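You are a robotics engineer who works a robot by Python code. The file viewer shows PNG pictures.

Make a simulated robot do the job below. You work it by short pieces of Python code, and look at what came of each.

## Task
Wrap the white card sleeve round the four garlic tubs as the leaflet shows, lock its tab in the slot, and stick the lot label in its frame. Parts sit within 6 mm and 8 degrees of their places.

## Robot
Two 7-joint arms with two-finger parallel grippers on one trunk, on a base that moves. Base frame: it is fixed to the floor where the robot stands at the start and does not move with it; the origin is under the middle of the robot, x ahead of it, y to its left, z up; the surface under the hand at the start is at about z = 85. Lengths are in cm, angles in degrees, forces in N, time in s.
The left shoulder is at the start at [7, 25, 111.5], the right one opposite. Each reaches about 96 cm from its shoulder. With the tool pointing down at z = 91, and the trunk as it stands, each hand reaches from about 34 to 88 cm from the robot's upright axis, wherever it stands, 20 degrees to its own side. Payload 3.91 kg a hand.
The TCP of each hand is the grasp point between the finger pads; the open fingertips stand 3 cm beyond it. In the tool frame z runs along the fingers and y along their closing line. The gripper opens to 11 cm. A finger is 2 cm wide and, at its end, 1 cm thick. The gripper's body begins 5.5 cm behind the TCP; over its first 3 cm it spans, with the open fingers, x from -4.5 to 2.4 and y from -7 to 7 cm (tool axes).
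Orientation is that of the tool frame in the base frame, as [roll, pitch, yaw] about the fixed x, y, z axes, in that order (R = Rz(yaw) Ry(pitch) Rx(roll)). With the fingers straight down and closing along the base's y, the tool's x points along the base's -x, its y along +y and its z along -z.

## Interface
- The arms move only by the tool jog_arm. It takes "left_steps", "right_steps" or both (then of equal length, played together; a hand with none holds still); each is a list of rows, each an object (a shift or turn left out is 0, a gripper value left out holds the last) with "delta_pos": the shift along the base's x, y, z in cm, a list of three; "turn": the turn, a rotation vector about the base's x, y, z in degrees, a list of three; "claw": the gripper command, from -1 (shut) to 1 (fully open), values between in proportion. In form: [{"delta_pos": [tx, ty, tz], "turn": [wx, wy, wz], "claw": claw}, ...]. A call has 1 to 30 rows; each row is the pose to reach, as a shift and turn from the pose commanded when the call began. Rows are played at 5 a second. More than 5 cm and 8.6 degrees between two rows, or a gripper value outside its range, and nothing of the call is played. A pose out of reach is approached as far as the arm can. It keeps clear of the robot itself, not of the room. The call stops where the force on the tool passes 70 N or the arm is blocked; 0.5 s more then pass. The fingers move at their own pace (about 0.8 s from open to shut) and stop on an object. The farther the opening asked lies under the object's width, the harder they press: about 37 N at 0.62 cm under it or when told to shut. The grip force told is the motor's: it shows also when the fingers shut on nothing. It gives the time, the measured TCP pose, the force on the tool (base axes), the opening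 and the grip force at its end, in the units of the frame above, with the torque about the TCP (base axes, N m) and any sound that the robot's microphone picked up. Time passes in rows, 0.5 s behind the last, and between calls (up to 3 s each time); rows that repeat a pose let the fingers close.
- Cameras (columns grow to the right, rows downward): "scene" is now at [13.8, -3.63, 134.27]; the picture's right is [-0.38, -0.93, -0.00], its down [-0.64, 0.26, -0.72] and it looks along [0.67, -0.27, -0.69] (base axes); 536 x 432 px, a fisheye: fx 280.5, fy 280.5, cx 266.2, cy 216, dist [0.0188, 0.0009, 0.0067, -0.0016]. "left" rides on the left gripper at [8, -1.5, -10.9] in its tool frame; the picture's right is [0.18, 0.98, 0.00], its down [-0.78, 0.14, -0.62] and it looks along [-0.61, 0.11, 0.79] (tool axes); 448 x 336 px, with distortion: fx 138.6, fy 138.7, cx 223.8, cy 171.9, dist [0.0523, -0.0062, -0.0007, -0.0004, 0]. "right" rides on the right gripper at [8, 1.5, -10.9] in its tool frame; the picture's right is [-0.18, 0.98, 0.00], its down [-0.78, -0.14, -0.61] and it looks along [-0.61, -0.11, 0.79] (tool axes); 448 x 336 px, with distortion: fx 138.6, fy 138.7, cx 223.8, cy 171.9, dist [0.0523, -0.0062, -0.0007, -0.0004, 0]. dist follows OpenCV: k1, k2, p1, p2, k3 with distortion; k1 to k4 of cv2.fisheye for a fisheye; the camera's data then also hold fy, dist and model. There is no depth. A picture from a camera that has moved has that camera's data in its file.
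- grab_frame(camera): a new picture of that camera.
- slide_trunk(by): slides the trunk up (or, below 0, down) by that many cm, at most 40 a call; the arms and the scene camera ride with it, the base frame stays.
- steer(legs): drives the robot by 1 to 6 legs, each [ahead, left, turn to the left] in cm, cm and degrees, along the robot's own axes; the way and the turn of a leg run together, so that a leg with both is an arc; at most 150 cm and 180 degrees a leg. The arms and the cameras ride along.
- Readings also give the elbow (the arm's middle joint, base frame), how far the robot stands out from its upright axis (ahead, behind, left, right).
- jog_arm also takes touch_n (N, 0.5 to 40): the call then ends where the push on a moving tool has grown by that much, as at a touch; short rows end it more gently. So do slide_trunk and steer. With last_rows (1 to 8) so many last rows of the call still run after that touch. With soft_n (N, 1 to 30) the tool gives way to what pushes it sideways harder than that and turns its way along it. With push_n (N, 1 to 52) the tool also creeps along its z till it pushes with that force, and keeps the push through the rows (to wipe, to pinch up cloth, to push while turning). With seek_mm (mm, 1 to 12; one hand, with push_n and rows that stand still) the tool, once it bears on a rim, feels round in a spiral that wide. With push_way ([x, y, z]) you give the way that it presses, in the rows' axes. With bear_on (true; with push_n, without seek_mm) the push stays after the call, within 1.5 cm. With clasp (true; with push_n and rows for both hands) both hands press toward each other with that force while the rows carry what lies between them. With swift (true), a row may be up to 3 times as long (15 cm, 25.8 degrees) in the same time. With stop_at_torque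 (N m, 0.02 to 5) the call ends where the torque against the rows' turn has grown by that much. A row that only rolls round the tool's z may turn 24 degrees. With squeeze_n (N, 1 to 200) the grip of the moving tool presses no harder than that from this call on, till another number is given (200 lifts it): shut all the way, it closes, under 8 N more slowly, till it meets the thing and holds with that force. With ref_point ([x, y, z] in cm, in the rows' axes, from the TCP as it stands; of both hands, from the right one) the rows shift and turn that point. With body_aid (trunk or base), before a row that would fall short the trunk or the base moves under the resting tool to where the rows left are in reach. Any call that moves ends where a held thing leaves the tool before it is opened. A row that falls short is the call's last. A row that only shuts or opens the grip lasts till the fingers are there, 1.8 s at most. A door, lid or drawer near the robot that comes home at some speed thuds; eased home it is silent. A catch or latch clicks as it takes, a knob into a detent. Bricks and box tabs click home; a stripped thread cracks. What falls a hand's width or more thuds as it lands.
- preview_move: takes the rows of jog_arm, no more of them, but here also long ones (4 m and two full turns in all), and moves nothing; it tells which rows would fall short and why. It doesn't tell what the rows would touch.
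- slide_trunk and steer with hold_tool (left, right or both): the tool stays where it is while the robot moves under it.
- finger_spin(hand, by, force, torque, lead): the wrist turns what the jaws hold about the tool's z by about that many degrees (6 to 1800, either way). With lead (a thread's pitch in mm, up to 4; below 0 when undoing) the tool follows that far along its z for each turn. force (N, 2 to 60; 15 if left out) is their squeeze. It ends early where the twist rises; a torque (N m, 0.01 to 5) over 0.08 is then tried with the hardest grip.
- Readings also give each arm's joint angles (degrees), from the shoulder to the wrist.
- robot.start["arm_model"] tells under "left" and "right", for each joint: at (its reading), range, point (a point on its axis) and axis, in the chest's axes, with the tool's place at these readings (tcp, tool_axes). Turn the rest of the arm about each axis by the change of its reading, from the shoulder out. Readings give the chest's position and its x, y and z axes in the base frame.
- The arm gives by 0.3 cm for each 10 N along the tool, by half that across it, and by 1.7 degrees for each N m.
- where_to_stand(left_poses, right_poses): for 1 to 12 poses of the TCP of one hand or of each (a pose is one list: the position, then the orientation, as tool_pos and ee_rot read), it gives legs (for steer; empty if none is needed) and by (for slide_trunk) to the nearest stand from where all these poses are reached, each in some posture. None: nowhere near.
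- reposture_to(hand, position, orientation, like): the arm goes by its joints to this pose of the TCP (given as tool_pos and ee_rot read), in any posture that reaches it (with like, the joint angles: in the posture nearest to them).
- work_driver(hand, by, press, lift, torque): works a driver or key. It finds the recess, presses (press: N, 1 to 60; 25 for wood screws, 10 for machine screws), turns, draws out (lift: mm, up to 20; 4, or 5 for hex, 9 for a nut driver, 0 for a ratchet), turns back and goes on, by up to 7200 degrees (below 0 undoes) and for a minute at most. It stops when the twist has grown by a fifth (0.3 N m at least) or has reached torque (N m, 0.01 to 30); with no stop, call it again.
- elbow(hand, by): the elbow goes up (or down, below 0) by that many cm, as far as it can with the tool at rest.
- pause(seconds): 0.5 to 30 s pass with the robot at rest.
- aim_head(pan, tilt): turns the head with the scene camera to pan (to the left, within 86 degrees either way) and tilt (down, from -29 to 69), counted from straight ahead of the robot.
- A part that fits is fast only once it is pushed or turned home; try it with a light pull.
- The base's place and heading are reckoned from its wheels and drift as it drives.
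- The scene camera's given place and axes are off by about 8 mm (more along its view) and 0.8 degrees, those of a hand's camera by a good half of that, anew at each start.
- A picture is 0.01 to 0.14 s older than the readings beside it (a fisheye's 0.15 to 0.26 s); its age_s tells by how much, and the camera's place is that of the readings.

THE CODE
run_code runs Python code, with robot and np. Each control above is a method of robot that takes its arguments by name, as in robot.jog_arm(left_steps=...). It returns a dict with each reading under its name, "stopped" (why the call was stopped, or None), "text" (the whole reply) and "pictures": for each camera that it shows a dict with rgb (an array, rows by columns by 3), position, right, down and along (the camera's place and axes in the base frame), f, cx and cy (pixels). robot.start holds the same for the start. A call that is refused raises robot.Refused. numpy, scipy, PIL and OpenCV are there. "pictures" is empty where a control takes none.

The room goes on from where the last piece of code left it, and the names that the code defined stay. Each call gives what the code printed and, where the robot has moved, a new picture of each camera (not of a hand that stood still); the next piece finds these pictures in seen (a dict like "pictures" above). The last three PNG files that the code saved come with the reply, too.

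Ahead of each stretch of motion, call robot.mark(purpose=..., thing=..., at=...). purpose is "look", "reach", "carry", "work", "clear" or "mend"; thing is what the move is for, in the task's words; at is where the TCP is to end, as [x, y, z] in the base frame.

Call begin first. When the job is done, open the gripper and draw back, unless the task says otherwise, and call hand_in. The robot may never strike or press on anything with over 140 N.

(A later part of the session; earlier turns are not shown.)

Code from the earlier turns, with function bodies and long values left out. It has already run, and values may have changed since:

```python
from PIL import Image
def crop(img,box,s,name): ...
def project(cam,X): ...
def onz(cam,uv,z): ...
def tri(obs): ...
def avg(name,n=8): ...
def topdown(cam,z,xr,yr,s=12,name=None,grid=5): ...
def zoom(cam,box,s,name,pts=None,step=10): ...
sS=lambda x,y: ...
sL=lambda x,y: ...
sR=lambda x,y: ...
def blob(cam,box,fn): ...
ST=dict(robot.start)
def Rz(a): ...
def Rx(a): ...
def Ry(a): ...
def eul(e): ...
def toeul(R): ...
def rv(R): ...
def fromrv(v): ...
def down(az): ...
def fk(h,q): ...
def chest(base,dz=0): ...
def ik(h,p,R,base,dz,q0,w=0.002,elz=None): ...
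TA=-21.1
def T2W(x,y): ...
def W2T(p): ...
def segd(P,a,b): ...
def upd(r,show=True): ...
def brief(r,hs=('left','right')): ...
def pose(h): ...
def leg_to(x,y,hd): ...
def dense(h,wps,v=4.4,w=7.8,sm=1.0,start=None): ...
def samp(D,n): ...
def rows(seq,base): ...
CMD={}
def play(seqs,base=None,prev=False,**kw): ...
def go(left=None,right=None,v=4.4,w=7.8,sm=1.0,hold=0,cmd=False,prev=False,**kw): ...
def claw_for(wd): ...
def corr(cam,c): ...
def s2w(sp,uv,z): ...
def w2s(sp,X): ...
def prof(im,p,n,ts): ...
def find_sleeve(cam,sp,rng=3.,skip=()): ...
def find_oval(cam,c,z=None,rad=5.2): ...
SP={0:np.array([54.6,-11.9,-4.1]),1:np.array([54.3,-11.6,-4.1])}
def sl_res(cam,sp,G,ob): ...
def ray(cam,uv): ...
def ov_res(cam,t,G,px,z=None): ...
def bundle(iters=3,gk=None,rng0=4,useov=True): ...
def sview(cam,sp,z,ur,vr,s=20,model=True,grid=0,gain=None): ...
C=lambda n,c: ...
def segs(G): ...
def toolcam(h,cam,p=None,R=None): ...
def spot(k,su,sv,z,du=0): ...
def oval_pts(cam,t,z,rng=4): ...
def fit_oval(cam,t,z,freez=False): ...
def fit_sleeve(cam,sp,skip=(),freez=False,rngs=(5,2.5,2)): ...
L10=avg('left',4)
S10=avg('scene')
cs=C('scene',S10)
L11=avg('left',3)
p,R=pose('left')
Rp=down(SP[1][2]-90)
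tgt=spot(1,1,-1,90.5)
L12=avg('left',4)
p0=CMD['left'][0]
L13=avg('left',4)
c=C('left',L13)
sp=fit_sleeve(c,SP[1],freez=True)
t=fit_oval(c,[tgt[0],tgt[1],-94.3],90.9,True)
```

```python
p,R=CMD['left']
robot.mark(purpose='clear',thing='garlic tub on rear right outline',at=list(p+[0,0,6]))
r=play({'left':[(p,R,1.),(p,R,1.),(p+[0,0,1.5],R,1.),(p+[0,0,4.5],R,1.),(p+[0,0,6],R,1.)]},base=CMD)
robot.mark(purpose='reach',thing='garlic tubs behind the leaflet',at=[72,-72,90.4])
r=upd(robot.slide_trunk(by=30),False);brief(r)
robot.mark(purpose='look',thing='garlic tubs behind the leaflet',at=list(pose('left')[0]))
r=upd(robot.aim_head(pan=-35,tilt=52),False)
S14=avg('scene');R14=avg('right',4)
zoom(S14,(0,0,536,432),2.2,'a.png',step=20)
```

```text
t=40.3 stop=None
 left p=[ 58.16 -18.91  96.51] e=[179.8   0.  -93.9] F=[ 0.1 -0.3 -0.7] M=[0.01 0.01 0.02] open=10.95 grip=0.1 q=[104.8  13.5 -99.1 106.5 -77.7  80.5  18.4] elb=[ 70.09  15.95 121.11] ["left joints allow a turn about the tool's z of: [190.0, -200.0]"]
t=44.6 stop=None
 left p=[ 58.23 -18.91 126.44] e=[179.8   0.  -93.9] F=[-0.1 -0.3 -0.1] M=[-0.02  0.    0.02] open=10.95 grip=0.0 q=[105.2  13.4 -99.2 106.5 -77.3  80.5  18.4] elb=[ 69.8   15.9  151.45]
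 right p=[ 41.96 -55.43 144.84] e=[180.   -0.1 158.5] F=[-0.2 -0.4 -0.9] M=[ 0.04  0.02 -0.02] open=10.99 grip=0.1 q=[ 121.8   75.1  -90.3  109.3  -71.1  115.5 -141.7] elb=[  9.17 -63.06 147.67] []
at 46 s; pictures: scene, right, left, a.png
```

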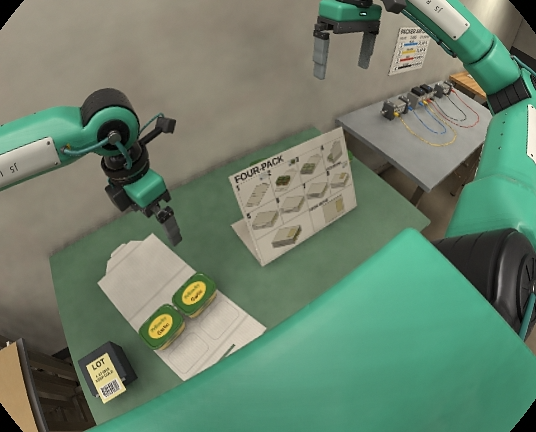

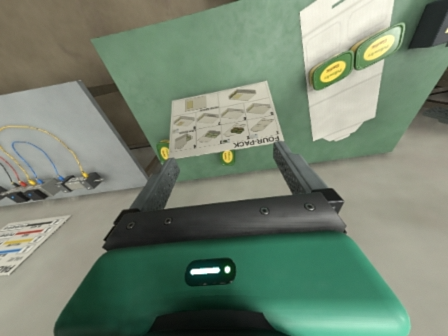

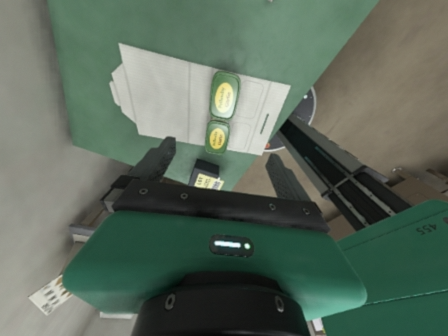

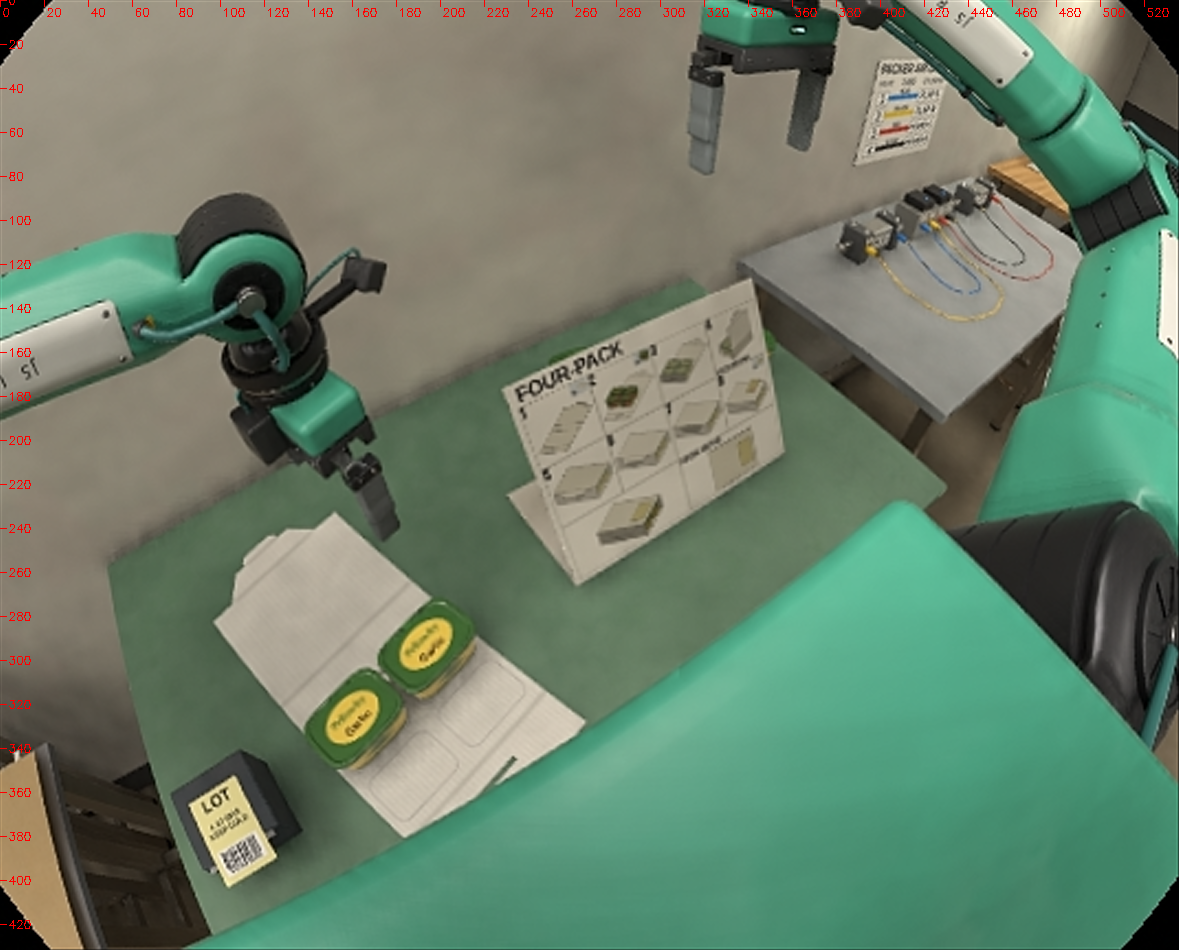

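```python
cr=C('right',R14)
TF=[0,0,TA]
a=sview(cr,TF,90.7,(60,115),(-90,-10),14,model=False,grid=5);Image.fromarray(a).save('a.png')
L14=avg('left',4);cl=C('left',L14)
a=sview(cl,TF,85,(0,60),(-30,40),12,model=False,grid=5);Image.fromarray(a).save('b.png')
sp=fit_sleeve(cl,SP[1],freez=True);print(sp)
for t0 in([59.2,-5.9,-94],[58.1,-18.7,-94]):
    t=fit_oval(cl,t0,90.9);print(t,w2s(sp[0],[*t[0][:2],0]))
print(fit_sleeve(cr,SP[1]),fit_sleeve(C('scene',S14),SP[1]))
```

```text
(array([ 54.11, -11.75,  -4.26,  85.1 ]), 229, 0.09)
(array([ 59.33,  -5.73, -94.18,  90.9 ]), 60, 0.11) [4.76 6.4  0.  ]
(array([ 58.23, -18.76, -93.38,  90.9 ]), 40, 0.09) [ 4.63 -6.68  0.  ]
(array([ 53.87, -12.03,  -4.16,  85.08]), 120, 0.14) (array([ 53.79, -11.91,  -4.36,  85.08]), 190, 0.08)
at 46 s; pictures: a.png, b.png
```

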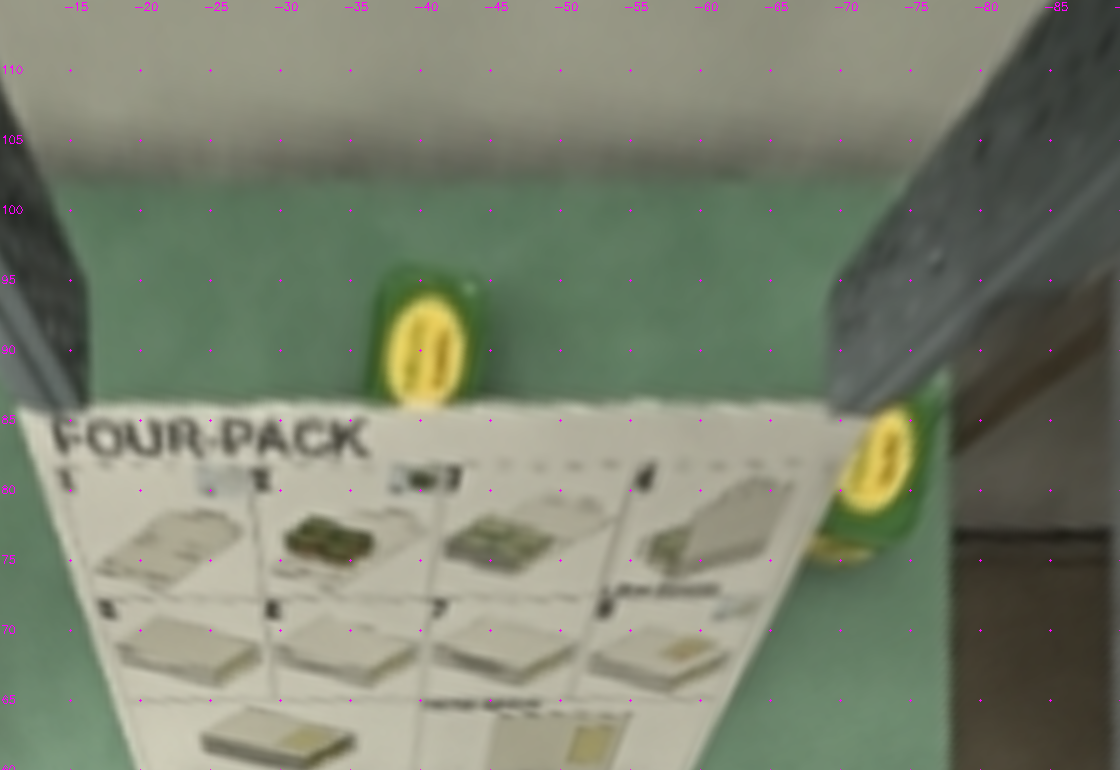

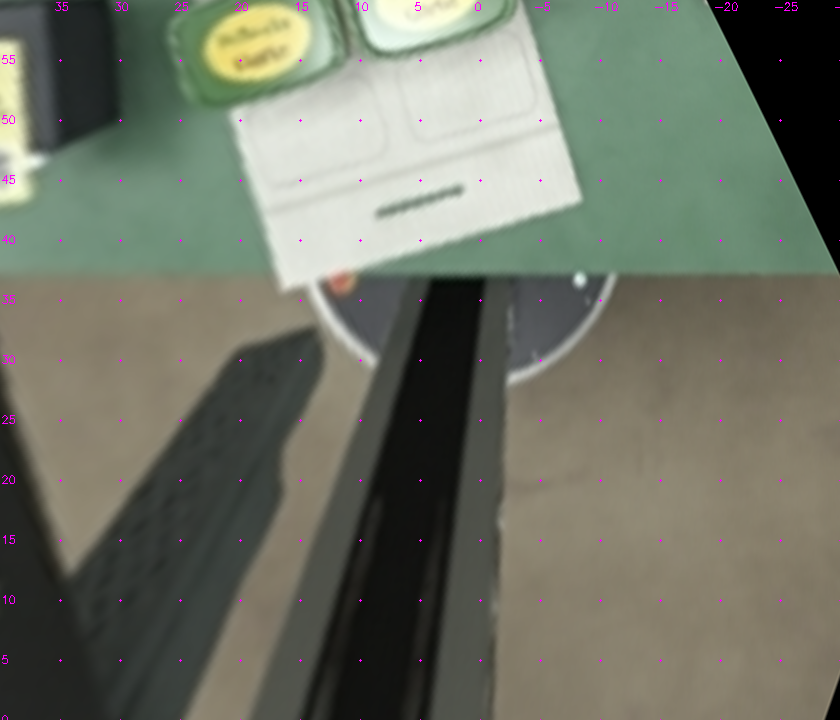

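```python
LF=np.array([[60.6+14.3*s,y,85+26.3*s] for s in np.linspace(0,1,16) for y in np.linspace(-18.5,-62,30)])@Rz(TA).T
pC=np.r_[T2W(89.7,-40.3),90.4];pD=np.r_[T2W(82.4,-72.6),90.4];print(pC,pD)
qL=np.array(ST['left_joint angles']);qR=np.array([94,39,-97,85,-86,86,-44.])
for bx,by,hd,dz in [(19,-56,-5,30),(20,-54,-5,30),(20,-50,-10,30),(20,-60,0,30)]:
    b=[*T2W(bx,by),hd+TA]; print('stand',bx,by,hd,dz)
    for h,p,az,q in [('left',pC,-4+TA,qL),('right',pD,-15+TA,qR)]:
      for elz in (121,126,131):
        s,e,pts=ik(h,p,down(az),b,dz,q,elz=elz)
        print(h,s,round(e,2),'elbow',W2T(pts[3]),'leaf',round(segd(LF,pts[3],pts[5]),1))
```

```text
[ 69.18 -69.89  90.4 ] [ 50.74 -97.4   90.4 ]
stand 19 -56 -5 30
left [  56.21   23.86  -76.11   56.29 -115.59   72.88   33.57] 0.0 elbow [ 60.77 -20.32 121.12] leaf 3.8
left [ 65.89  24.35 -97.55  56.28 -99.63  63.78  36.67] 0.0 elbow [ 63.35 -20.26 126.05] leaf 6.3
left [  75.32   21.44 -119.33   56.28  -81.99   53.9    36.83] 0.0 elbow [ 65.66 -22.14 130.98] leaf 8.5
right [  57.4    18.36  -83.78   64.18 -116.26   73.05   58.04] 0.0 elbow [ 55.5  -95.27 121.04] leaf 13.1
right [  66.7    17.95 -101.65   64.18 -103.     64.06   61.49] 0.0 elbow [ 58.22 -95.24 125.99] leaf 13.1
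right [  75.57   14.75 -119.51   64.18  -88.67   54.31   62.65] 0.0 elbow [ 60.66 -93.48 130.95] leaf 13.1
stand 20 -54 -5 30
left [  56.44   23.24  -77.78   58.37 -115.61   72.9    36.74] 0.0 elbow [ 61.92 -18.75 121.11] leaf 4.0
left [  66.06   23.54  -98.34   58.37 -100.44   63.83   39.9 ] 0.0 elbow [ 64.52 -18.8  126.05] leaf 6.6
left [  75.39   20.6  -119.14   58.36  -83.77   53.99   40.32] 0.0 elbow [ 66.8  -20.72 130.98] leaf 8.8
right [  56.74   21.54  -83.47   67.49 -116.56   73.07   58.14] 0.0 elbow [ 55.54 -95.32 121.03] leaf 13.1
right [  66.24   21.2  -100.99   67.5  -104.27   64.12   61.71] 0.0 elbow [ 58.31 -95.35 125.99] leaf 13.1
right [  75.3    18.14 -118.46   67.5   -91.11   54.44   63.23] 0.0 elbow [ 60.88 -93.7  130.95] leaf 13.1
stand 20 -50 -10 30
left [  55.49   26.69  -77.58   62.44 -115.78   72.91   42.32] 0.0 elbow [ 64.14 -16.15 121.1 ] leaf 4.5
left [  65.37   27.07  -97.47   62.43 -102.     63.91   45.62] 0.0 elbow [ 66.8  -16.39 126.05] leaf 7.2
left [  74.98   24.33 -117.52   62.43  -87.02   54.15   46.52] 0.0 elbow [ 69.05 -18.38 130.99] leaf 9.4
right [  57.44   17.94  -83.07   62.39 -116.13   73.03   51.47] 0.0 elbow [ 53.08 -92.04 121.04] leaf 13.1
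right [  66.73   17.6  -101.39   62.4  -102.31   64.02   54.85] 0.0 elbow [ 55.76 -92.29 125.99] leaf 13.1
right [  75.6    14.39 -119.75   62.4   -87.32   54.24   55.81] 0.0 elbow [ 58.33 -90.74 130.95] leaf 13.1
stand 20 -60 0 30
left [  56.89   21.06  -76.58   53.83 -115.65   72.88   29.05] 0.0 elbow [ 59.29 -22.67 121.12] leaf 3.6
left [ 66.4   21.44 -98.49  53.82 -98.67  63.73  32.08] 0.0 elbow [ 61.83 -22.44 126.05] leaf 6.0
left [  75.61   18.34 -120.79   53.82  -79.8    53.81   31.92] 0.0 elbow [ 64.19 -24.25 130.97] leaf 8.1
right [  56.58   22.44  -84.53   70.59 -116.95   73.1    65.68] 0.0 elbow [ 58.76 -98.65 121.03] leaf 13.1
right [  66.14   21.98 -101.45   70.59 -105.49   64.19   69.39] 0.0 elbow [ 61.57 -98.37 125.99] leaf 13.1
right [  75.24   18.9  -118.25   70.59  -93.32   54.56   71.24] 0.0 elbow [ 64.03 -96.5  130.95] leaf 13.1
at 46 s; pictures: none, as the robot has not moved
```

```python
b=[*T2W(19,-48),-10+TA]
robot.mark(purpose='reach',thing='garlic tubs behind the leaflet',at=list(pC))
r=upd(robot.steer(legs=[leg_to(*b)]),False);brief(r);print(ST['robot x, y, heading'],b)
r=upd(robot.aim_head(pan=2,tilt=50),False)
S15=avg('scene');R15=avg('right',4);L15=avg('left',4)
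ims=[sview(C(n,c),TF,90.7,(60,115),(-90,-10),10,model=False,grid=5) for n,c in(('scene',S15),('left',L15))]
Image.fromarray(np.vstack(ims)).save('a.png')
```

```text
t=50.2 stop=None
 left p=[ 38.43 -79.88 126.39] e=[-179.9   -0.1 -103.4] F=[0.  0.8 1.1] M=[ 0.   -0.01 -0.03] open=10.95 grip=0.1 q=[105.3  13.5 -99.3 106.8 -77.6  80.3  18.6] elb=[ 55.7  -47.29 151.4 ]
 right p=[  16.51 -113.05  144.92] e=[180.   -0.1 149.1] F=[ 0.7 -0.1 -0.1] M=[0.03 0.04 0.01] open=10.99 grip=0.1 q=[ 121.8   75.1  -90.3  109.3  -71.1  115.5 -141.6] elb=[ -17.16 -115.25  147.36] []
[0.59, -51.83, -31.0] [np.float64(0.44627037192183483), np.float64(-51.62170902590445), -31.1]
at 52 s; pictures: scene, right, left, a.png
```

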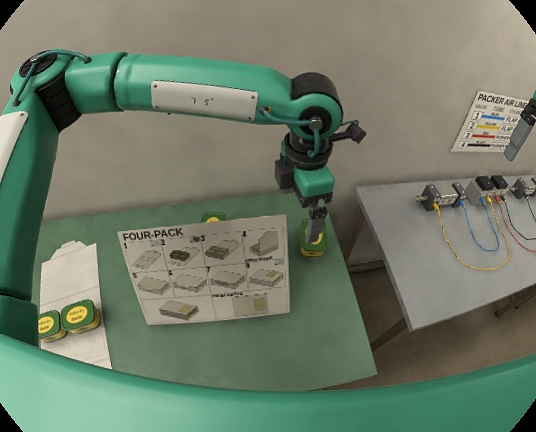

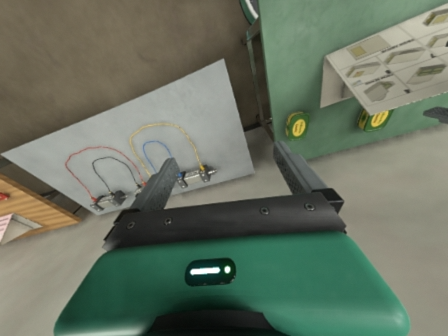

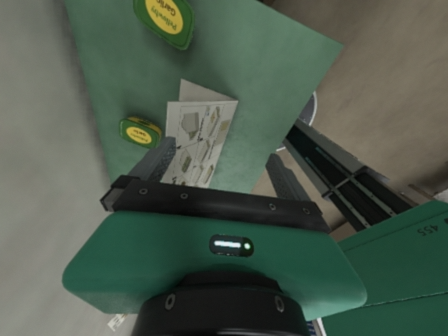

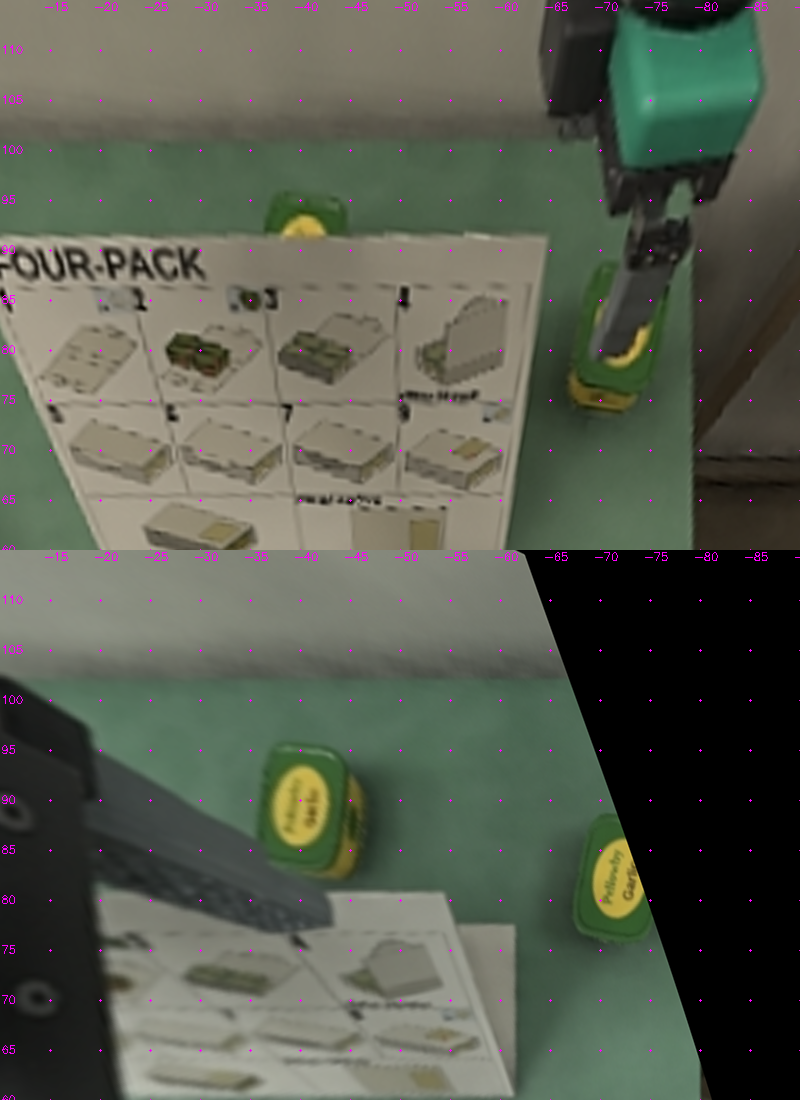

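```python
cl=C('left',L15);cr=C('right',R15)
tC=fit_oval(cl,[*T2W(89.3,-40),-25],90.7);tD=fit_oval(cl,[*T2W(82.3,-72.1),-31],90.7);print(tC,tD,fit_oval(cr,[*T2W(82.3,-72.1),-31],90.7))
tC=tC[0];tD=tD[0]
wl=[([*T2W(86,-44),124],down(-45),1),([*tC[:2],114],down(tC[2]),1),([*tC[:2],99],None,1)]
wr=[([*T2W(72,-88),128],down(60),1),([*T2W(82,-76),110],down(-10),1),([*tD[:2],97],down(tD[2]),1)]
go(left=wl,right=wr,prev=True)
```

```text
(array([ 69.03, -69.54, -28.  ,  90.7 ]), 60, 0.09) (array([ 50.83, -96.81, -33.14,  90.7 ]), 35, 0.05) (array([ 50.68, -97.03, -30.63,  90.7 ]), 60, 0.06)
preview 26 right hand would fall short: row 25, 26 (row 25: joint 7 at its end (1 is at the shoulder); short by 1.2 cm and 135.0 degrees; another posture of the arm reaches the last pose; with body_aid the robot looks for a place from which the rows are in reach)
at 52 s; pictures: scene
```

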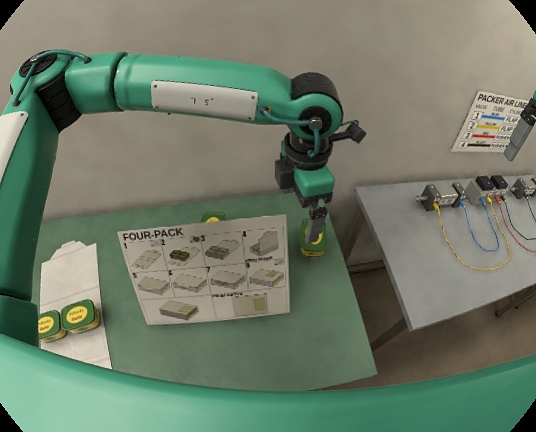

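```python
def rows(seq,base):
    out=[];pv=np.zeros(3)
    for p,R,c in seq:
        v=rv(R@base[1].T);n=np.linalg.norm(v)
        if n>1:
            v2=v*(n-360)/n
            if np.linalg.norm(v2-pv)<np.linalg.norm(v-pv): v=v2
        pv=v; out.append({'delta_pos':[float(x) for x in p-base[0]],'turn':[float(x) for x in v],'claw':c})
    return out
pr=go(left=wl,right=wr,prev=True)
if 'fall short' not in pr['text']:
    r=go(left=wl,right=wr)
    L16=avg('left',4);R16=avg('right',4)
    print(fit_oval(C('left',L16),tC[:3],90.7,True),fit_oval(C('right',R16),tD[:3],90.7,True))
    def armpts(h):
        a,B,pts=fk(h,np.array(ST[h+'_joint angles'])); return pts@np.array(ST['chest axes'])+ST['chest position']
    pts=armpts('left');print(pts[3],segd(LF,pts[3],pts[5]))
```

```text
preview 26 every row is in reach
t=57.9 stop=None
 left p=[ 69.12 -69.44  99.11] e=[179.9  -0.3 -27.9] F=[0.5 0.7 0.8] M=[-0.01 -0.01  0.04] open=10.95 grip=0.0 q=[  83.    27.6 -114.5   72.2  -87.8   61.2   48.4] elb=[ 59.   -37.89 136.03]
 right p=[ 50.76 -96.73  97.06] e=[179.8   0.4 -33. ] F=[ 0.3 -0.5  0.4] M=[-0.03  0.01  0.02] open=10.99 grip=0.2 q=[  79.5   21.1 -111.9   71.8  -92.    62.8   55.2] elb=[  18.9  -106.98  133.63] ["left joints allow a turn about the tool's z of: [220.0, -120.0]", "right joints allow a turn about the tool's z of: [110.0, -220.0]"]
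(array([ 68.79, -69.48, -28.29,  90.58]), 60, 0.08) (array([ 50.54, -96.79, -32.14,  90.72]), 60, 0.1)
[ 59.24 -37.86 135.78] 14.643330266898538
at 58 s; pictures: scene, right, left
```

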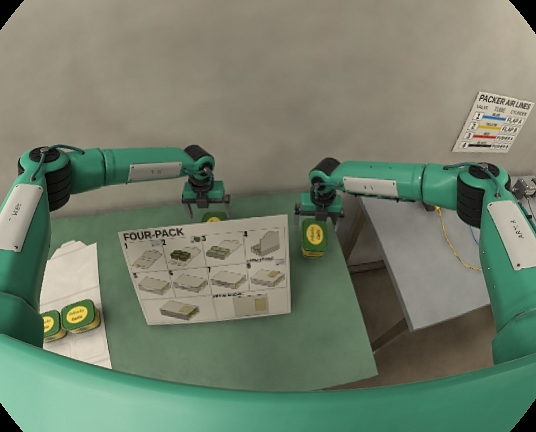

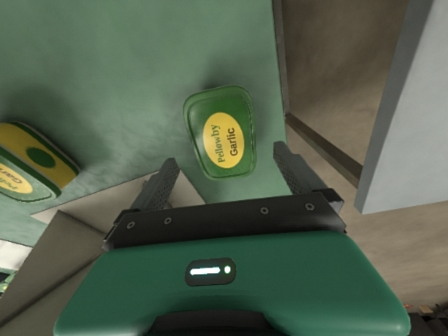

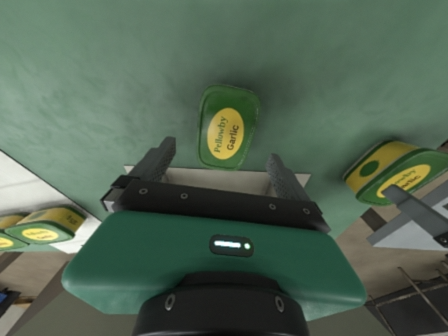

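```python
r=go(left=[([68.85,-69.5,94.5],down(-28.3),1),([68.85,-69.5,90.45],None,1)],right=[([50.58,-96.8,94],down(-32.2),1),([50.58,-96.8,90.45],None,1)],cmd=True,v=2.5,sm=.7,touch_n=12)
pts=armpts('left');print(pts[3],segd(LF,pts[3],pts[5]))
if not r['stopped']:
    r=play({h:[(*CMD[h],-1.)]*3 for h in('left','right')},base=CMD,squeeze_n=36)
    INH={}
    for h,t0 in(('left',tC),('right',tD)):
        c=avg(h,3);t=fit_oval(C(h,c),t0[:3],90.7,True);p,R=pose(h);INH[h]=R.T@(np.r_[t[0][:2],t[0][3]]-p);print(t,INH[h])
```

```text
t=61.8 stop=None
 left p=[ 68.82 -69.55  90.48] e=[179.9   0.  -28.3] F=[ 1.   0.3 -0.6] M=[ 0.   -0.02  0.01] open=10.95 grip=0.0 q=[  74.5   23.2 -114.7   62.3  -89.2   55.9   44.5] elb=[ 57.47 -40.4  130.16]
 right p=[ 50.37 -96.56  90.66] e=[179.8   0.  -31.7] F=[-0.4  0.1 -0.8] M=[-0.01  0.01  0.03] open=10.99 grip=0.0 q=[  73.4   18.2 -112.7   64.8  -94.    58.4   52.1] elb=[  19.67 -104.98  129.56] ["left joints allow a turn about the tool's z of: [210.0, -130.0]", "right joints allow a turn about the tool's z of: [120.0, -220.0]"]
[ 57.76 -40.28 130.21] 8.805588319978696
t=62.8 stop=None
 left p=[ 68.86 -69.55  90.43] e=[179.9   0.1 -28.3] F=[-0.4 -0.4  0.9] M=[-0.06 -0.09  0.05] open=8.48 grip=37.5 q=[  74.4   23.1 -114.7   61.9  -89.    56.    44.2] elb=[ 57.38 -40.48 130.15]
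 right p=[ 50.41 -96.57  90.65] e=[179.9   0.1 -31.7] F=[-1.8  0.   0.9] M=[ 0.01  0.01 -0.01] open=8.47 grip=36.8 q=[  73.4   18.1 -112.6   64.6  -93.8   58.4   51.9] elb=[  19.97 -105.09  129.04] ["left joints allow a turn about the tool's z of: [210.0, -130.0]", "right joints allow a turn about the tool's z of: [120.0, -220.0]"]
(array([ 68.89, -69.56, -28.22,  90.65]), 44, 0.11) [ 0.03 -0.01 -0.22]
(array([ 50.45, -96.82, -32.23,  90.82]), 56, 0.13) [ 0.17  0.19 -0.17]
at 63 s; pictures: scene, right, left
```

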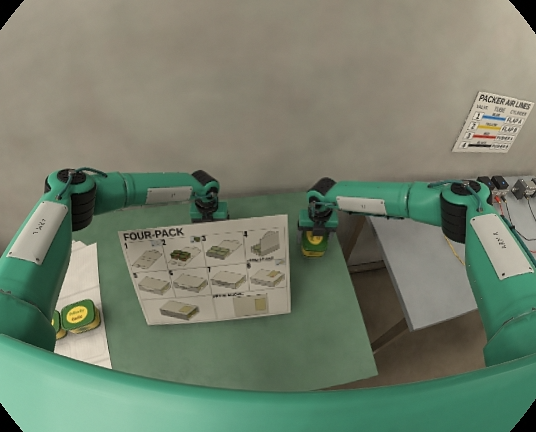

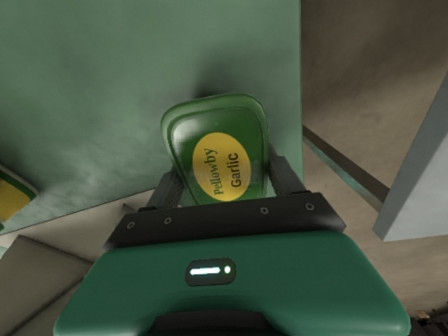

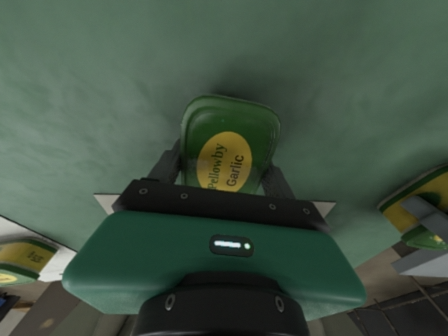

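```python
bx,by,bh=ST['robot x, y, heading']
rel=lambda x,y,z:np.r_[np.array([bx,by])+(Rz(bh)@[x,y,0])[:2],z]
pl=CMD['left'][0];pr_=CMD['right'][0]
wl=[(pl+[0,0,31],None),(rel(56,18,127),down(bh-40)),(rel(41,17,129),down(bh-73))]
wr=[(pr_+[0,0,30],None),(rel(54,-15,123),down(bh-40)),(rel(44,-13,123),down(bh-73))]
pv=go(left=wl,right=wr,cmd=True,v=3.2,w=6,sm=1.6,prev=True)
robot.mark(purpose='carry',thing='two garlic tubs to the front outlines',at=[49.7,-18,90.6])
if 'fall short' not in pv['text']:
    r=go(left=wl,right=wr,cmd=True,v=3.2,w=6,sm=1.6)
    for h in('left','right'):
        c=avg(h,3);p,R=pose(h);t=fit_oval(C(h,c),[p[0],p[1],bh-73],p[2]+.2,True);print(t,INH[h],R.T@(np.r_[t[0][:2],t[0][3]]-p))
```

```text
preview 26 every row is in reach
t=68.5 stop=None
 left p=[ 44.51 -58.39 129.04] e=[ 179.8   -0.2 -103.8] F=[-0.2  0.4 -4.1] M=[ 0.02  0.   -0.03] open=8.48 grip=36.9 q=[ 111.7   47.8 -101.1  131.8  -75.8   84.2    8.9] elb=[ 56.52 -23.   151.6 ]
 right p=[ 31.56 -85.4  123.24] e=[-180.     0.1 -103.8] F=[-0.5 -0.6 -4.5] M=[ 0.03 -0.03 -0.02] open=8.47 grip=36.7 q=[ 107.7   38.9 -107.7  126.6  -82.7   76.7  157.6] elb=[   7.99 -113.3   150.76] ["left joints allow a turn about the tool's z of: [180.0, -180.0]", "right joints allow a turn about the tool's z of: [10.0, -330.0]"]
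(array([  44.5 ,  -58.33, -103.78,  129.32]), 42, 0.03) [ 0.03 -0.01 -0.22] [-0.05  0.03 -0.28]
(array([  31.36,  -85.81, -104.36,  123.47]), 51, 0.04) [ 0.17  0.19 -0.17] [ 0.45  0.09 -0.23]
at 68 s; pictures: scene, right, left
```

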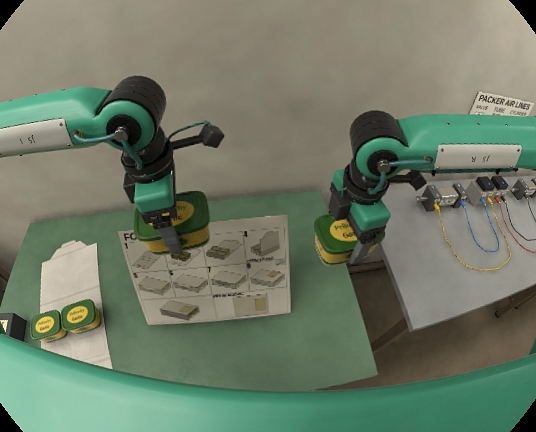

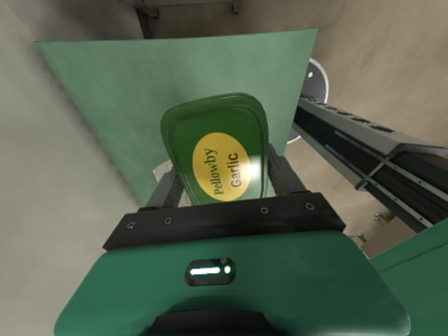

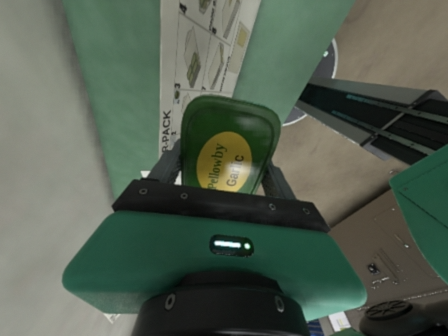

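```python
def Acam(c):
    U,_,Vt=np.linalg.svd(np.stack([c['right'],c['down'],c['along']],1)); return U@Vt
MT={}
for h in('left','right'):
    c=robot.start['pictures'][h];R=eul(robot.start[h+'_ee_rot']);MT[h]=(R.T@(c['position']-robot.start[h+'_tool_pos']),R.T@Acam(c));print(MT[h])
def toolof(h,c):
    R=Acam(c)@MT[h][1].T; return c['position']-R@MT[h][0],R
b=[*T2W(10,12),TA]
r=upd(robot.steer(legs=[leg_to(*b)]),False);brief(r);print(ST['robot x, y, heading'],b)
print(W2T(ST['left_tool_pos']),W2T(ST['right_tool_pos']))
```

```text
(array([  8.06,  -1.51, -10.95]), array([[ 0.18, -0.78, -0.6 ],
       [ 0.98,  0.14,  0.11],
       [ 0.  , -0.61,  0.79]]))
(array([  8.3 ,   1.29, -10.78]), array([[-0.18, -0.77, -0.61],
       [ 0.98, -0.14, -0.11],
       [-0.  , -0.62,  0.79]]))
t=72.0 stop=None
 left p=[ 58.34   7.81 128.98] e=[179.9   0.  -94.5] F=[ 0.3  0.3 -4.4] M=[ 0.   -0.03 -0.03] open=8.48 grip=36.8 q=[ 111.6   47.8 -101.1  131.9  -75.9   84.1    9. ] elb=[ 64.63  44.28 151.11]
 right p=[ 49.8  -21.07 123.12] e=[-180.     0.4  -94.5] F=[ 0.4 -0.1 -4.2] M=[0.03 0.   0.01] open=8.47 grip=37.3 q=[ 107.7   39.  -107.7  126.7  -82.7   76.7  157.5] elb=[ 31.23 -51.97 150.66] []
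[14.12, 7.19, -21.4] [np.float64(13.649497045695506), np.float64(7.595474336705358), -21.1]
[ 51.62  28.29 128.98] [ 54.05  -1.73 123.12]
at 72 s; pictures: scene, right, left
```

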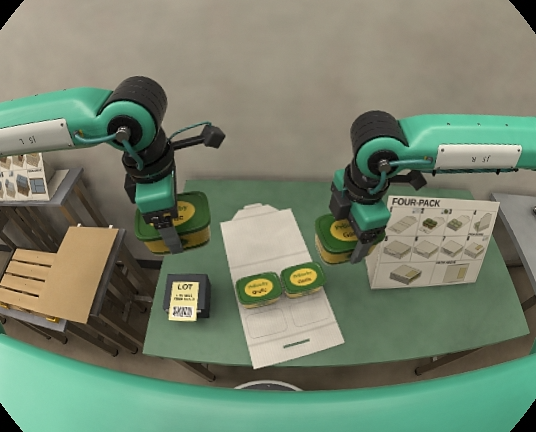

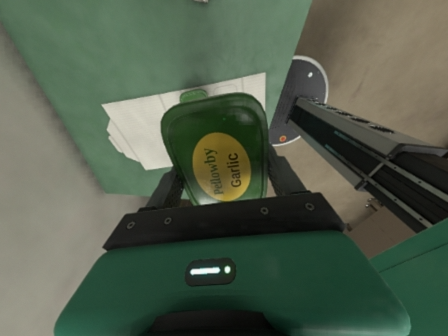

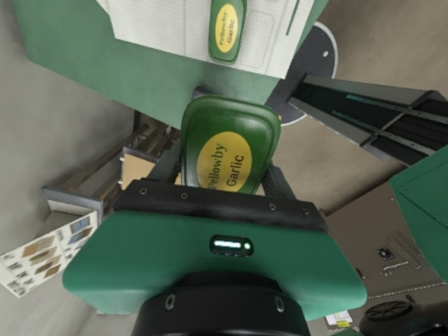

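```python
for h,sg in(('left',1),('right',-1)):
    al=np.array([-.606,.111*sg,.788]);al/=np.linalg.norm(al);ri=np.array([.111/.606*sg,1,0]);ri/=np.linalg.norm(ri)
    MT[h]=(np.array([8,-1.5*sg,-10.9]),np.stack([ri,np.cross(al,ri),al],1))
S17=avg('scene',4);L17=avg('left',4)
r=upd(robot.slide_trunk(by=-24),False);brief(r)
S18=avg('scene');L18=avg('left',4);R18=avg('right',4)
for n,c in(('scene',S17),('left',L17),('scene',S18),('left',L18),('right',R18)): print(n,fit_sleeve(C(n,c),SP[1],rngs=(7,4,2,2)))
for h,c in(('left',L18),('right',R18)):
    p,R=toolof(h,c);t=fit_oval(C(h,c),[p[0],p[1],-94.5],p[2]+.2,True);print(p,toeul(R),t,R.T@(np.r_[t[0][:2],t[0][3]]-p))
```

```text
t=75.5 stop=None
 left p=[ 58.35   7.93 105.06] e=[180.   -0.1 -94.5] F=[ 0.3 -0.4 -3.7] M=[-0.03  0.    0.  ] open=8.48 grip=36.9 q=[ 111.6   47.8 -100.9  131.8  -75.8   84.3    9. ] elb=[ 64.69  44.42 127.26]
 right p=[ 49.91 -21.03  99.16] e=[-180.     0.3  -94.5] F=[ 0.7 -0.9 -3.7] M=[-0.01  0.01  0.02] open=8.47 grip=36.6 q=[ 107.8   39.1 -107.7  126.5  -82.6   76.7  157.3] elb=[ 31.33 -51.99 126.71] []
scene (array([ 53.68, -12.65,  -4.36,  85.08]), 219, 0.1)
left (array([ 53.91, -12.17,  -4.15,  85.08]), 88, 0.1)
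scene (array([ 53.77, -12.45,  -4.3 ,  85.08]), 208, 0.1)
left (array([ 53.72, -12.17,  -4.1 ,  85.08]), 49, 0.08)
right (array([ 54.13, -12.3 ,  -4.27,  85.08]), 95, 0.19)
[ 58.05   7.96 105.16] [179.89  -0.28 -94.44] (array([ 58.04,   8.07, -93.94, 105.39]), 37, 0.05) [-0.11  0.01 -0.23]
[ 49.89 -21.16  99.24] [179.97   0.1  -94.26] (array([ 49.82, -21.3 , -94.81,  99.53]), 54, 0.08) [ 0.14  0.05 -0.28]
at 76 s; pictures: scene, right, left
```

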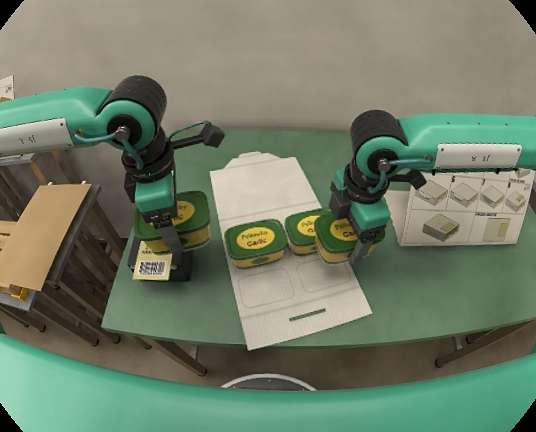

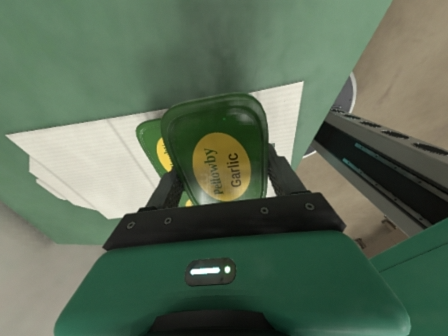

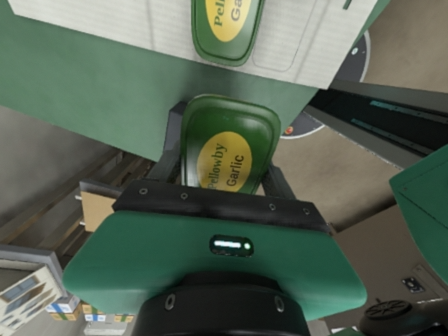

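```python
SP[2]=np.array([53.9,-12.3,-4.25])
CMD['right']=toolof('right',R18);CMD['left']=toolof('left',L18)
spR=np.array([54.1,-12.3,-4.25])
tg=s2w(spR,[-6.0,-6.42],90.6);Rp=down(-4.25-90+.3)
robot.mark(purpose='carry',thing='garlic tub to front right outline',at=list(tg))
r=go(right=[(tg+[0,0,5.2],Rp),(tg+[0,0,.0],None)],cmd=True,v=2,sm=.7,touch_n=5)
R19=avg('right',4);c=C('right',R19)
sp=fit_sleeve(c,spR,freez=True);t=fit_oval(c,[tg[0],tg[1],-94.3],90.9,True);print(toolof('right',R19)[0],sp,t,w2s(sp[0],[*t[0][:2],0]))
zoom(R19,(100,60,348,220),4,'a.png',step=20)
```

```text
t=80.3 stop=stopped in row 7 (right hand): the force on the tool changed by as much as was asked; the commanded pose now lies on the row's line, as far along as the tool got
 right p=[ 47.53 -18.01  90.84] e=[179.9   0.1 -93.9] F=[-0.4 -0.6 -3.3] M=[ 0.   -0.03 -0.01] open=8.47 grip=37.3 q=[  99.1   34.4 -113.2  129.1  -95.7   71.2  166.4] elb=[ 34.81 -50.69 122.2 ] ["right joints allow a turn about the tool's z of: [0.0, -330.0]", "stopped in row 7 (right hand): the force on the tool changed by as much as was asked; the commanded pose now lies on the row's line, as far along as the tool got"]
[ 47.63 -18.24  90.9 ] (array([ 53.75, -12.29,  -4.39,  85.34]), 45, 0.07) (array([ 47.57, -18.38, -94.49,  91.19]), 53, 0.12) [-5.7  -6.54  0.  ]
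at 80 s; pictures: scene, right, a.png
```

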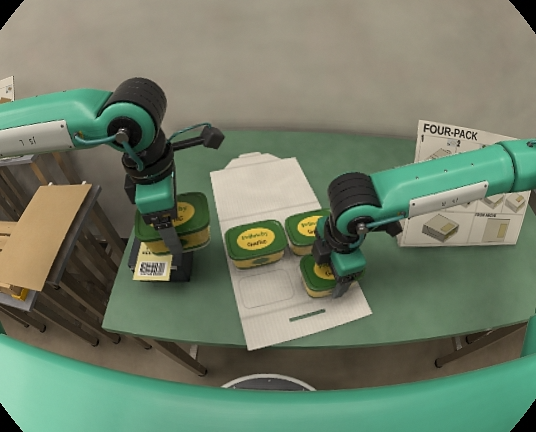

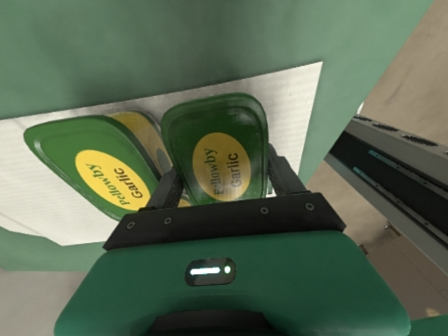

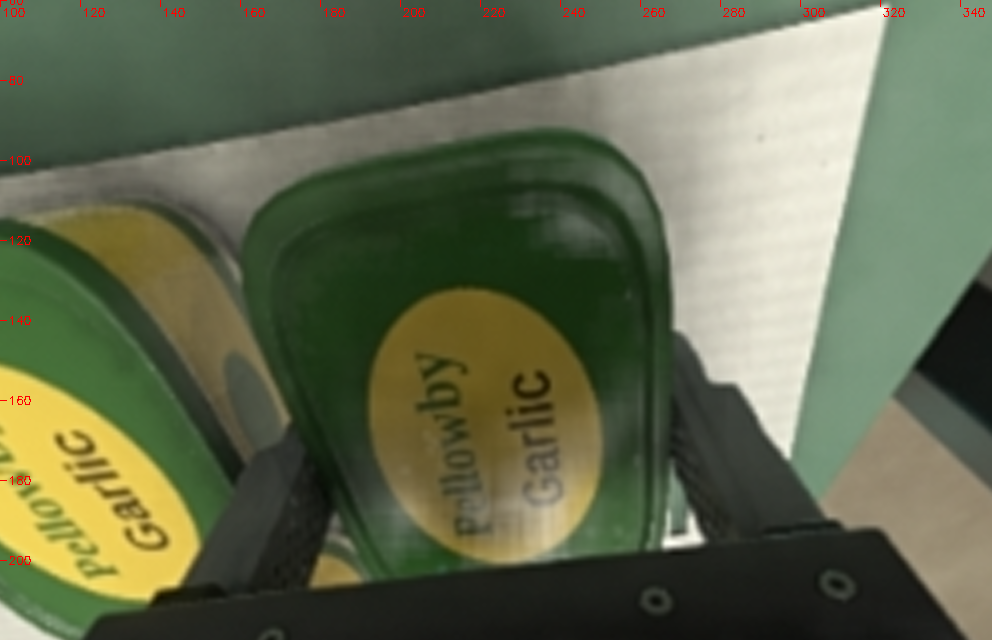

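```python
print(w2s(sp[0],[*fit_oval(c,[58,-19,-94],91.15)[0][:2],0]))
p,R=toolof('right',R19);co=claw_for(9.1)
robot.mark(purpose='clear',thing='garlic tub at front right',at=[42,-32,103])
r=play({'right':[(p+[0,0,-.12],R,-1.),(p+[0,0,-.12],R,co),(p+[0,0,-.12],R,co),(p+[0,0,.6],R,co),(p+[0,0,2.3],R,co),(p+[0,0,4.6],R,co)]},base={'right':(p,R)})
spL=np.array([53.8,-12.2,-4.25]);tgl=s2w(spL,[-5.9,6.3],90.5)
robot.mark(purpose='carry',thing='garlic tub to front left outline',at=list(tgl))
r=go(left=[([54,0,103],None),(tgl+[0,0,5.2],down(-94.7))],right=[(p+[-1,-3,8],down(-80)),([38,-33,104],down(-20))],cmd=True,v=3.2,w=7.5,sm=1.2)
L20=avg('left',4);c=C('left',L20);S20=avg('scene',4)
sp=fit_sleeve(c,spL,freez=True);t=fit_oval(c,[tgl[0],tgl[1],-94.3],96,True);print(toolof('left',L20)[0],sp,t,w2s(sp[0],[*t[0][:2],0]))
for uv in((4.7,6.4),(4.65,-6.6),(-5.7,-6.5)):
    try:
        t=fit_oval(c,[*s2w(sp[0],uv,0)[:2],-94],sp[0][3]+5.8);print(t,w2s(sp[0],[*t[0][:2],0]))
    except Exception as e: print(uv,'no fit')
```

```text
[ 4.95 -6.64  0.  ]
t=82.3 stop=None
 right p=[ 47.68 -17.98  95.52] e=[179.8   0.1 -93.9] F=[-0.3  0.3  0.3] M=[0.02 0.02 0.01] open=9.08 grip=0.1 q=[ 103.1   35.6 -109.   130.1  -89.    74.4  164.9] elb=[ 33.73 -50.83 124.9 ] ["right joints allow a turn about the tool's z of: [0.0, -330.0]"]
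t=86.1 stop=None
 left p=[48.65 -5.48 95.45] e=[179.8   0.1 -94.7] F=[ 0.2 -0.7 -4.2] M=[0.01 0.01 0.02] open=8.48 grip=37.4 q=[ 101.3   18.4 -105.6  126.7  -88.4   74.    33.4] elb=[ 68.69  23.79 124.92]
 right p=[ 37.99 -32.76 103.93] e=[-179.6   -0.1  -20.5] F=[ 0.  -0.2  0.5] M=[ 0.    0.03 -0.05] open=9.08 grip=0.0 q=[ 113.9   70.  -104.9  139.7  -79.    88.5   67.5] elb=[ 10.98 -58.06 123.61] ["left joints allow a turn about the tool's z of: [200.0, -140.0]", "right joints allow a turn about the tool's z of: [100.0, -240.0]"]
[48.5  -5.59 95.34] (array([ 53.74, -12.24,  -4.41,  84.97]), 54, 0.07) (array([ 48.51,  -5.5 , -94.49,  95.6 ]), 43, 0.09) [-5.74  6.32  0.  ]
(array([ 59.15,  -6.26, -94.37,  90.77]), 60, 0.08) [4.93 6.38 0.  ]
(array([ 58.45, -19.47, -91.48,  90.77]), 9, 0.01) [ 5.25 -6.85  0.  ]
(array([ 47.52, -18.58, -93.56,  90.77]), 23, 0.07) [-5.72 -6.81  0.  ]
at 86 s; pictures: scene, right, left
```

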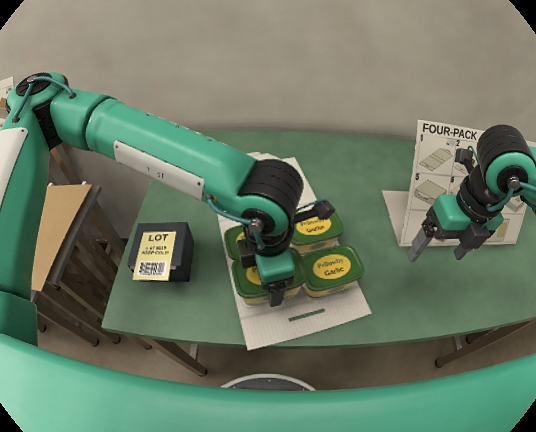

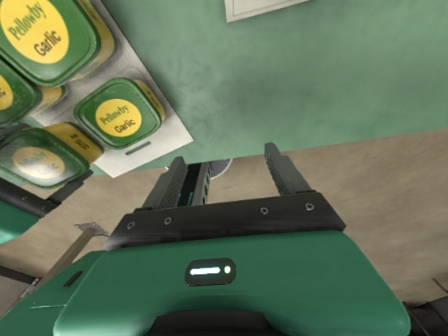

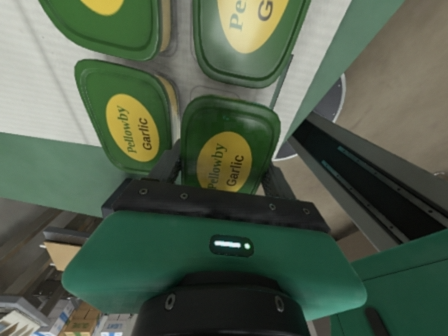

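```python
p0,R=CMD['left']
r=go(left=[(p0+[0,.15,-1.5],down(-94.5)),(p0+[0,.15,-5.0],None)],cmd=True,v=2,sm=.5,touch_n=5)
L21=avg('left',4);c=C('left',L21)
sp=fit_sleeve(c,spL,freez=True);t=fit_oval(c,[tgl[0],tgl[1],-94.3],90.9,True);print(toolof('left',L21)[0],sp,t,w2s(sp[0],[*t[0][:2],0]))
```

```text
t=89.0 stop=stopped in row 4 (left hand): the force on the tool changed by as much as was asked; the commanded pose now lies on the row's line, as far along as the tool got
 left p=[48.55 -5.26 90.72] e=[179.9   0.1 -94.6] F=[ 0.6 -0.3 -4.1] M=[ 0.    0.02 -0.04] open=8.48 grip=37.2 q=[  96.7   17.6 -109.8  125.8  -95.3   71.9   34.8] elb=[ 69.11  23.06 121.73] ["left joints allow a turn about the tool's z of: [200.0, -140.0]", "stopped in row 4 (left hand): the force on the tool changed by as much as was asked; the commanded pose now lies on the row's line, as far along as the tool got"]
[48.52 -5.36 90.74] (array([ 53.81, -12.3 ,  -4.19,  85.19]), 29, 0.07) (array([ 48.53,  -5.27, -94.47,  91.01]), 45, 0.11) [-5.78  6.62  0.  ]
at 89 s; pictures: scene, left
```

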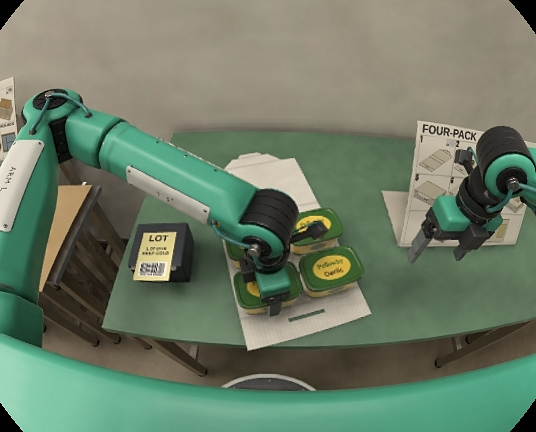

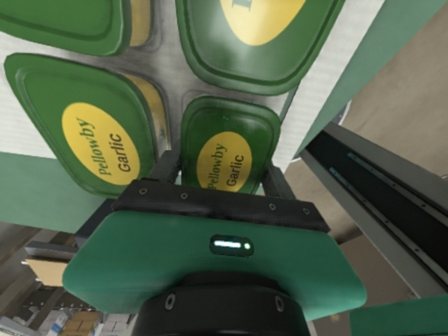

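```python
def tool(az,tilt=0,roll=0):
    # fingers down, camera side at azimuth az, then fingers swung toward that side by tilt
    return Rz(az)@Ry(-tilt)@Rx(roll)@np.diag([1.,-1,-1])
print(tool(0,20)[:,2])
p,R=toolof('left',L21)
robot.mark(purpose='clear',thing='garlic tub at front left',at=list(p+[0,0,8]))
r=play({'left':[(p+[0,0,-.15],R,-1.),(p+[0,0,-.15],R,co),(p+[0,0,-.15],R,co),(p+[0,0,.6],R,co),(p+[0,0,2.3],R,co),(p+[0,0,4.6],R,co)]},base={'left':(p,R)})
bx,by,bh=ST['robot x, y, heading']
robot.mark(purpose='reach',thing='front garlic tubs',at=list(s2w(SP[2],[-13,0],91)))
r=go(left=[(p+[0,0,6.5],down(-85),co),(rel(38,0,98),tool(bh,15),1)],cmd=True,v=3,sm=.8)
b=[*s2w(SP[2],[-53,1.],0)[:2],-4.25];print(b)
r=upd(robot.steer(legs=[leg_to(*b)]),False);brief(r);print(ST['robot x, y, heading'])
S22=avg('scene');L22=avg('left',4);R22=avg('right',4)
```

```text
[ 0.34  0.   -0.94]
t=90.6 stop=None
 left p=[48.69 -5.32 95.42] e=[179.8   0.1 -94.7] F=[-0.7 -0.1 -0.2] M=[ 0.02  0.02 -0.02] open=9.05 grip=0.2 q=[ 100.5   18.8 -105.1  126.9  -88.9   74.7   33.4] elb=[ 68.75  24.3  124.1 ] ["left joints allow a turn about the tool's z of: [200.0, -140.0]"]
t=93.3 stop=None
 left p=[49.42 -6.7  98.04] e=[-179.8  -15.   -21.1] F=[-0.4  0.   0.1] M=[-0.02 -0.03 -0.03] open=10.9 grip=0.2 q=[ 104.3   15.3 -104.5  130.9 -100.4   79.7  117. ] elb=[ 68.06  21.88 127.12] ["left joints allow a turn about the tool's z of: [290.0, -60.0]"]
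[np.float64(1.119848679922654), np.float64(-7.374999834544356), -4.25]
t=95.3 stop=None
 left p=[ 38.78 -10.04  97.93] e=[-179.7  -15.1   -4. ] F=[-0.3 -0.5  0. ] M=[ 0.01 -0.02  0.01] open=10.9 grip=0.0 q=[ 104.3   15.3 -104.5  130.8 -100.4   79.7  116.9] elb=[ 48.58  22.83 127.06]
 right p=[ 35.47 -38.37 104.07] e=[-179.4    0.1   -3.3] F=[-0.2  0.3 -0.3] M=[-0.01  0.01  0.  ] open=9.08 grip=0.2 q=[ 113.6   70.1 -105.   139.8  -79.3   88.3   67.5] elb=[ 17.31 -70.8  123.73] []
[0.58, -7.35, -4.3]
at 95 s; pictures: scene, right, left
```

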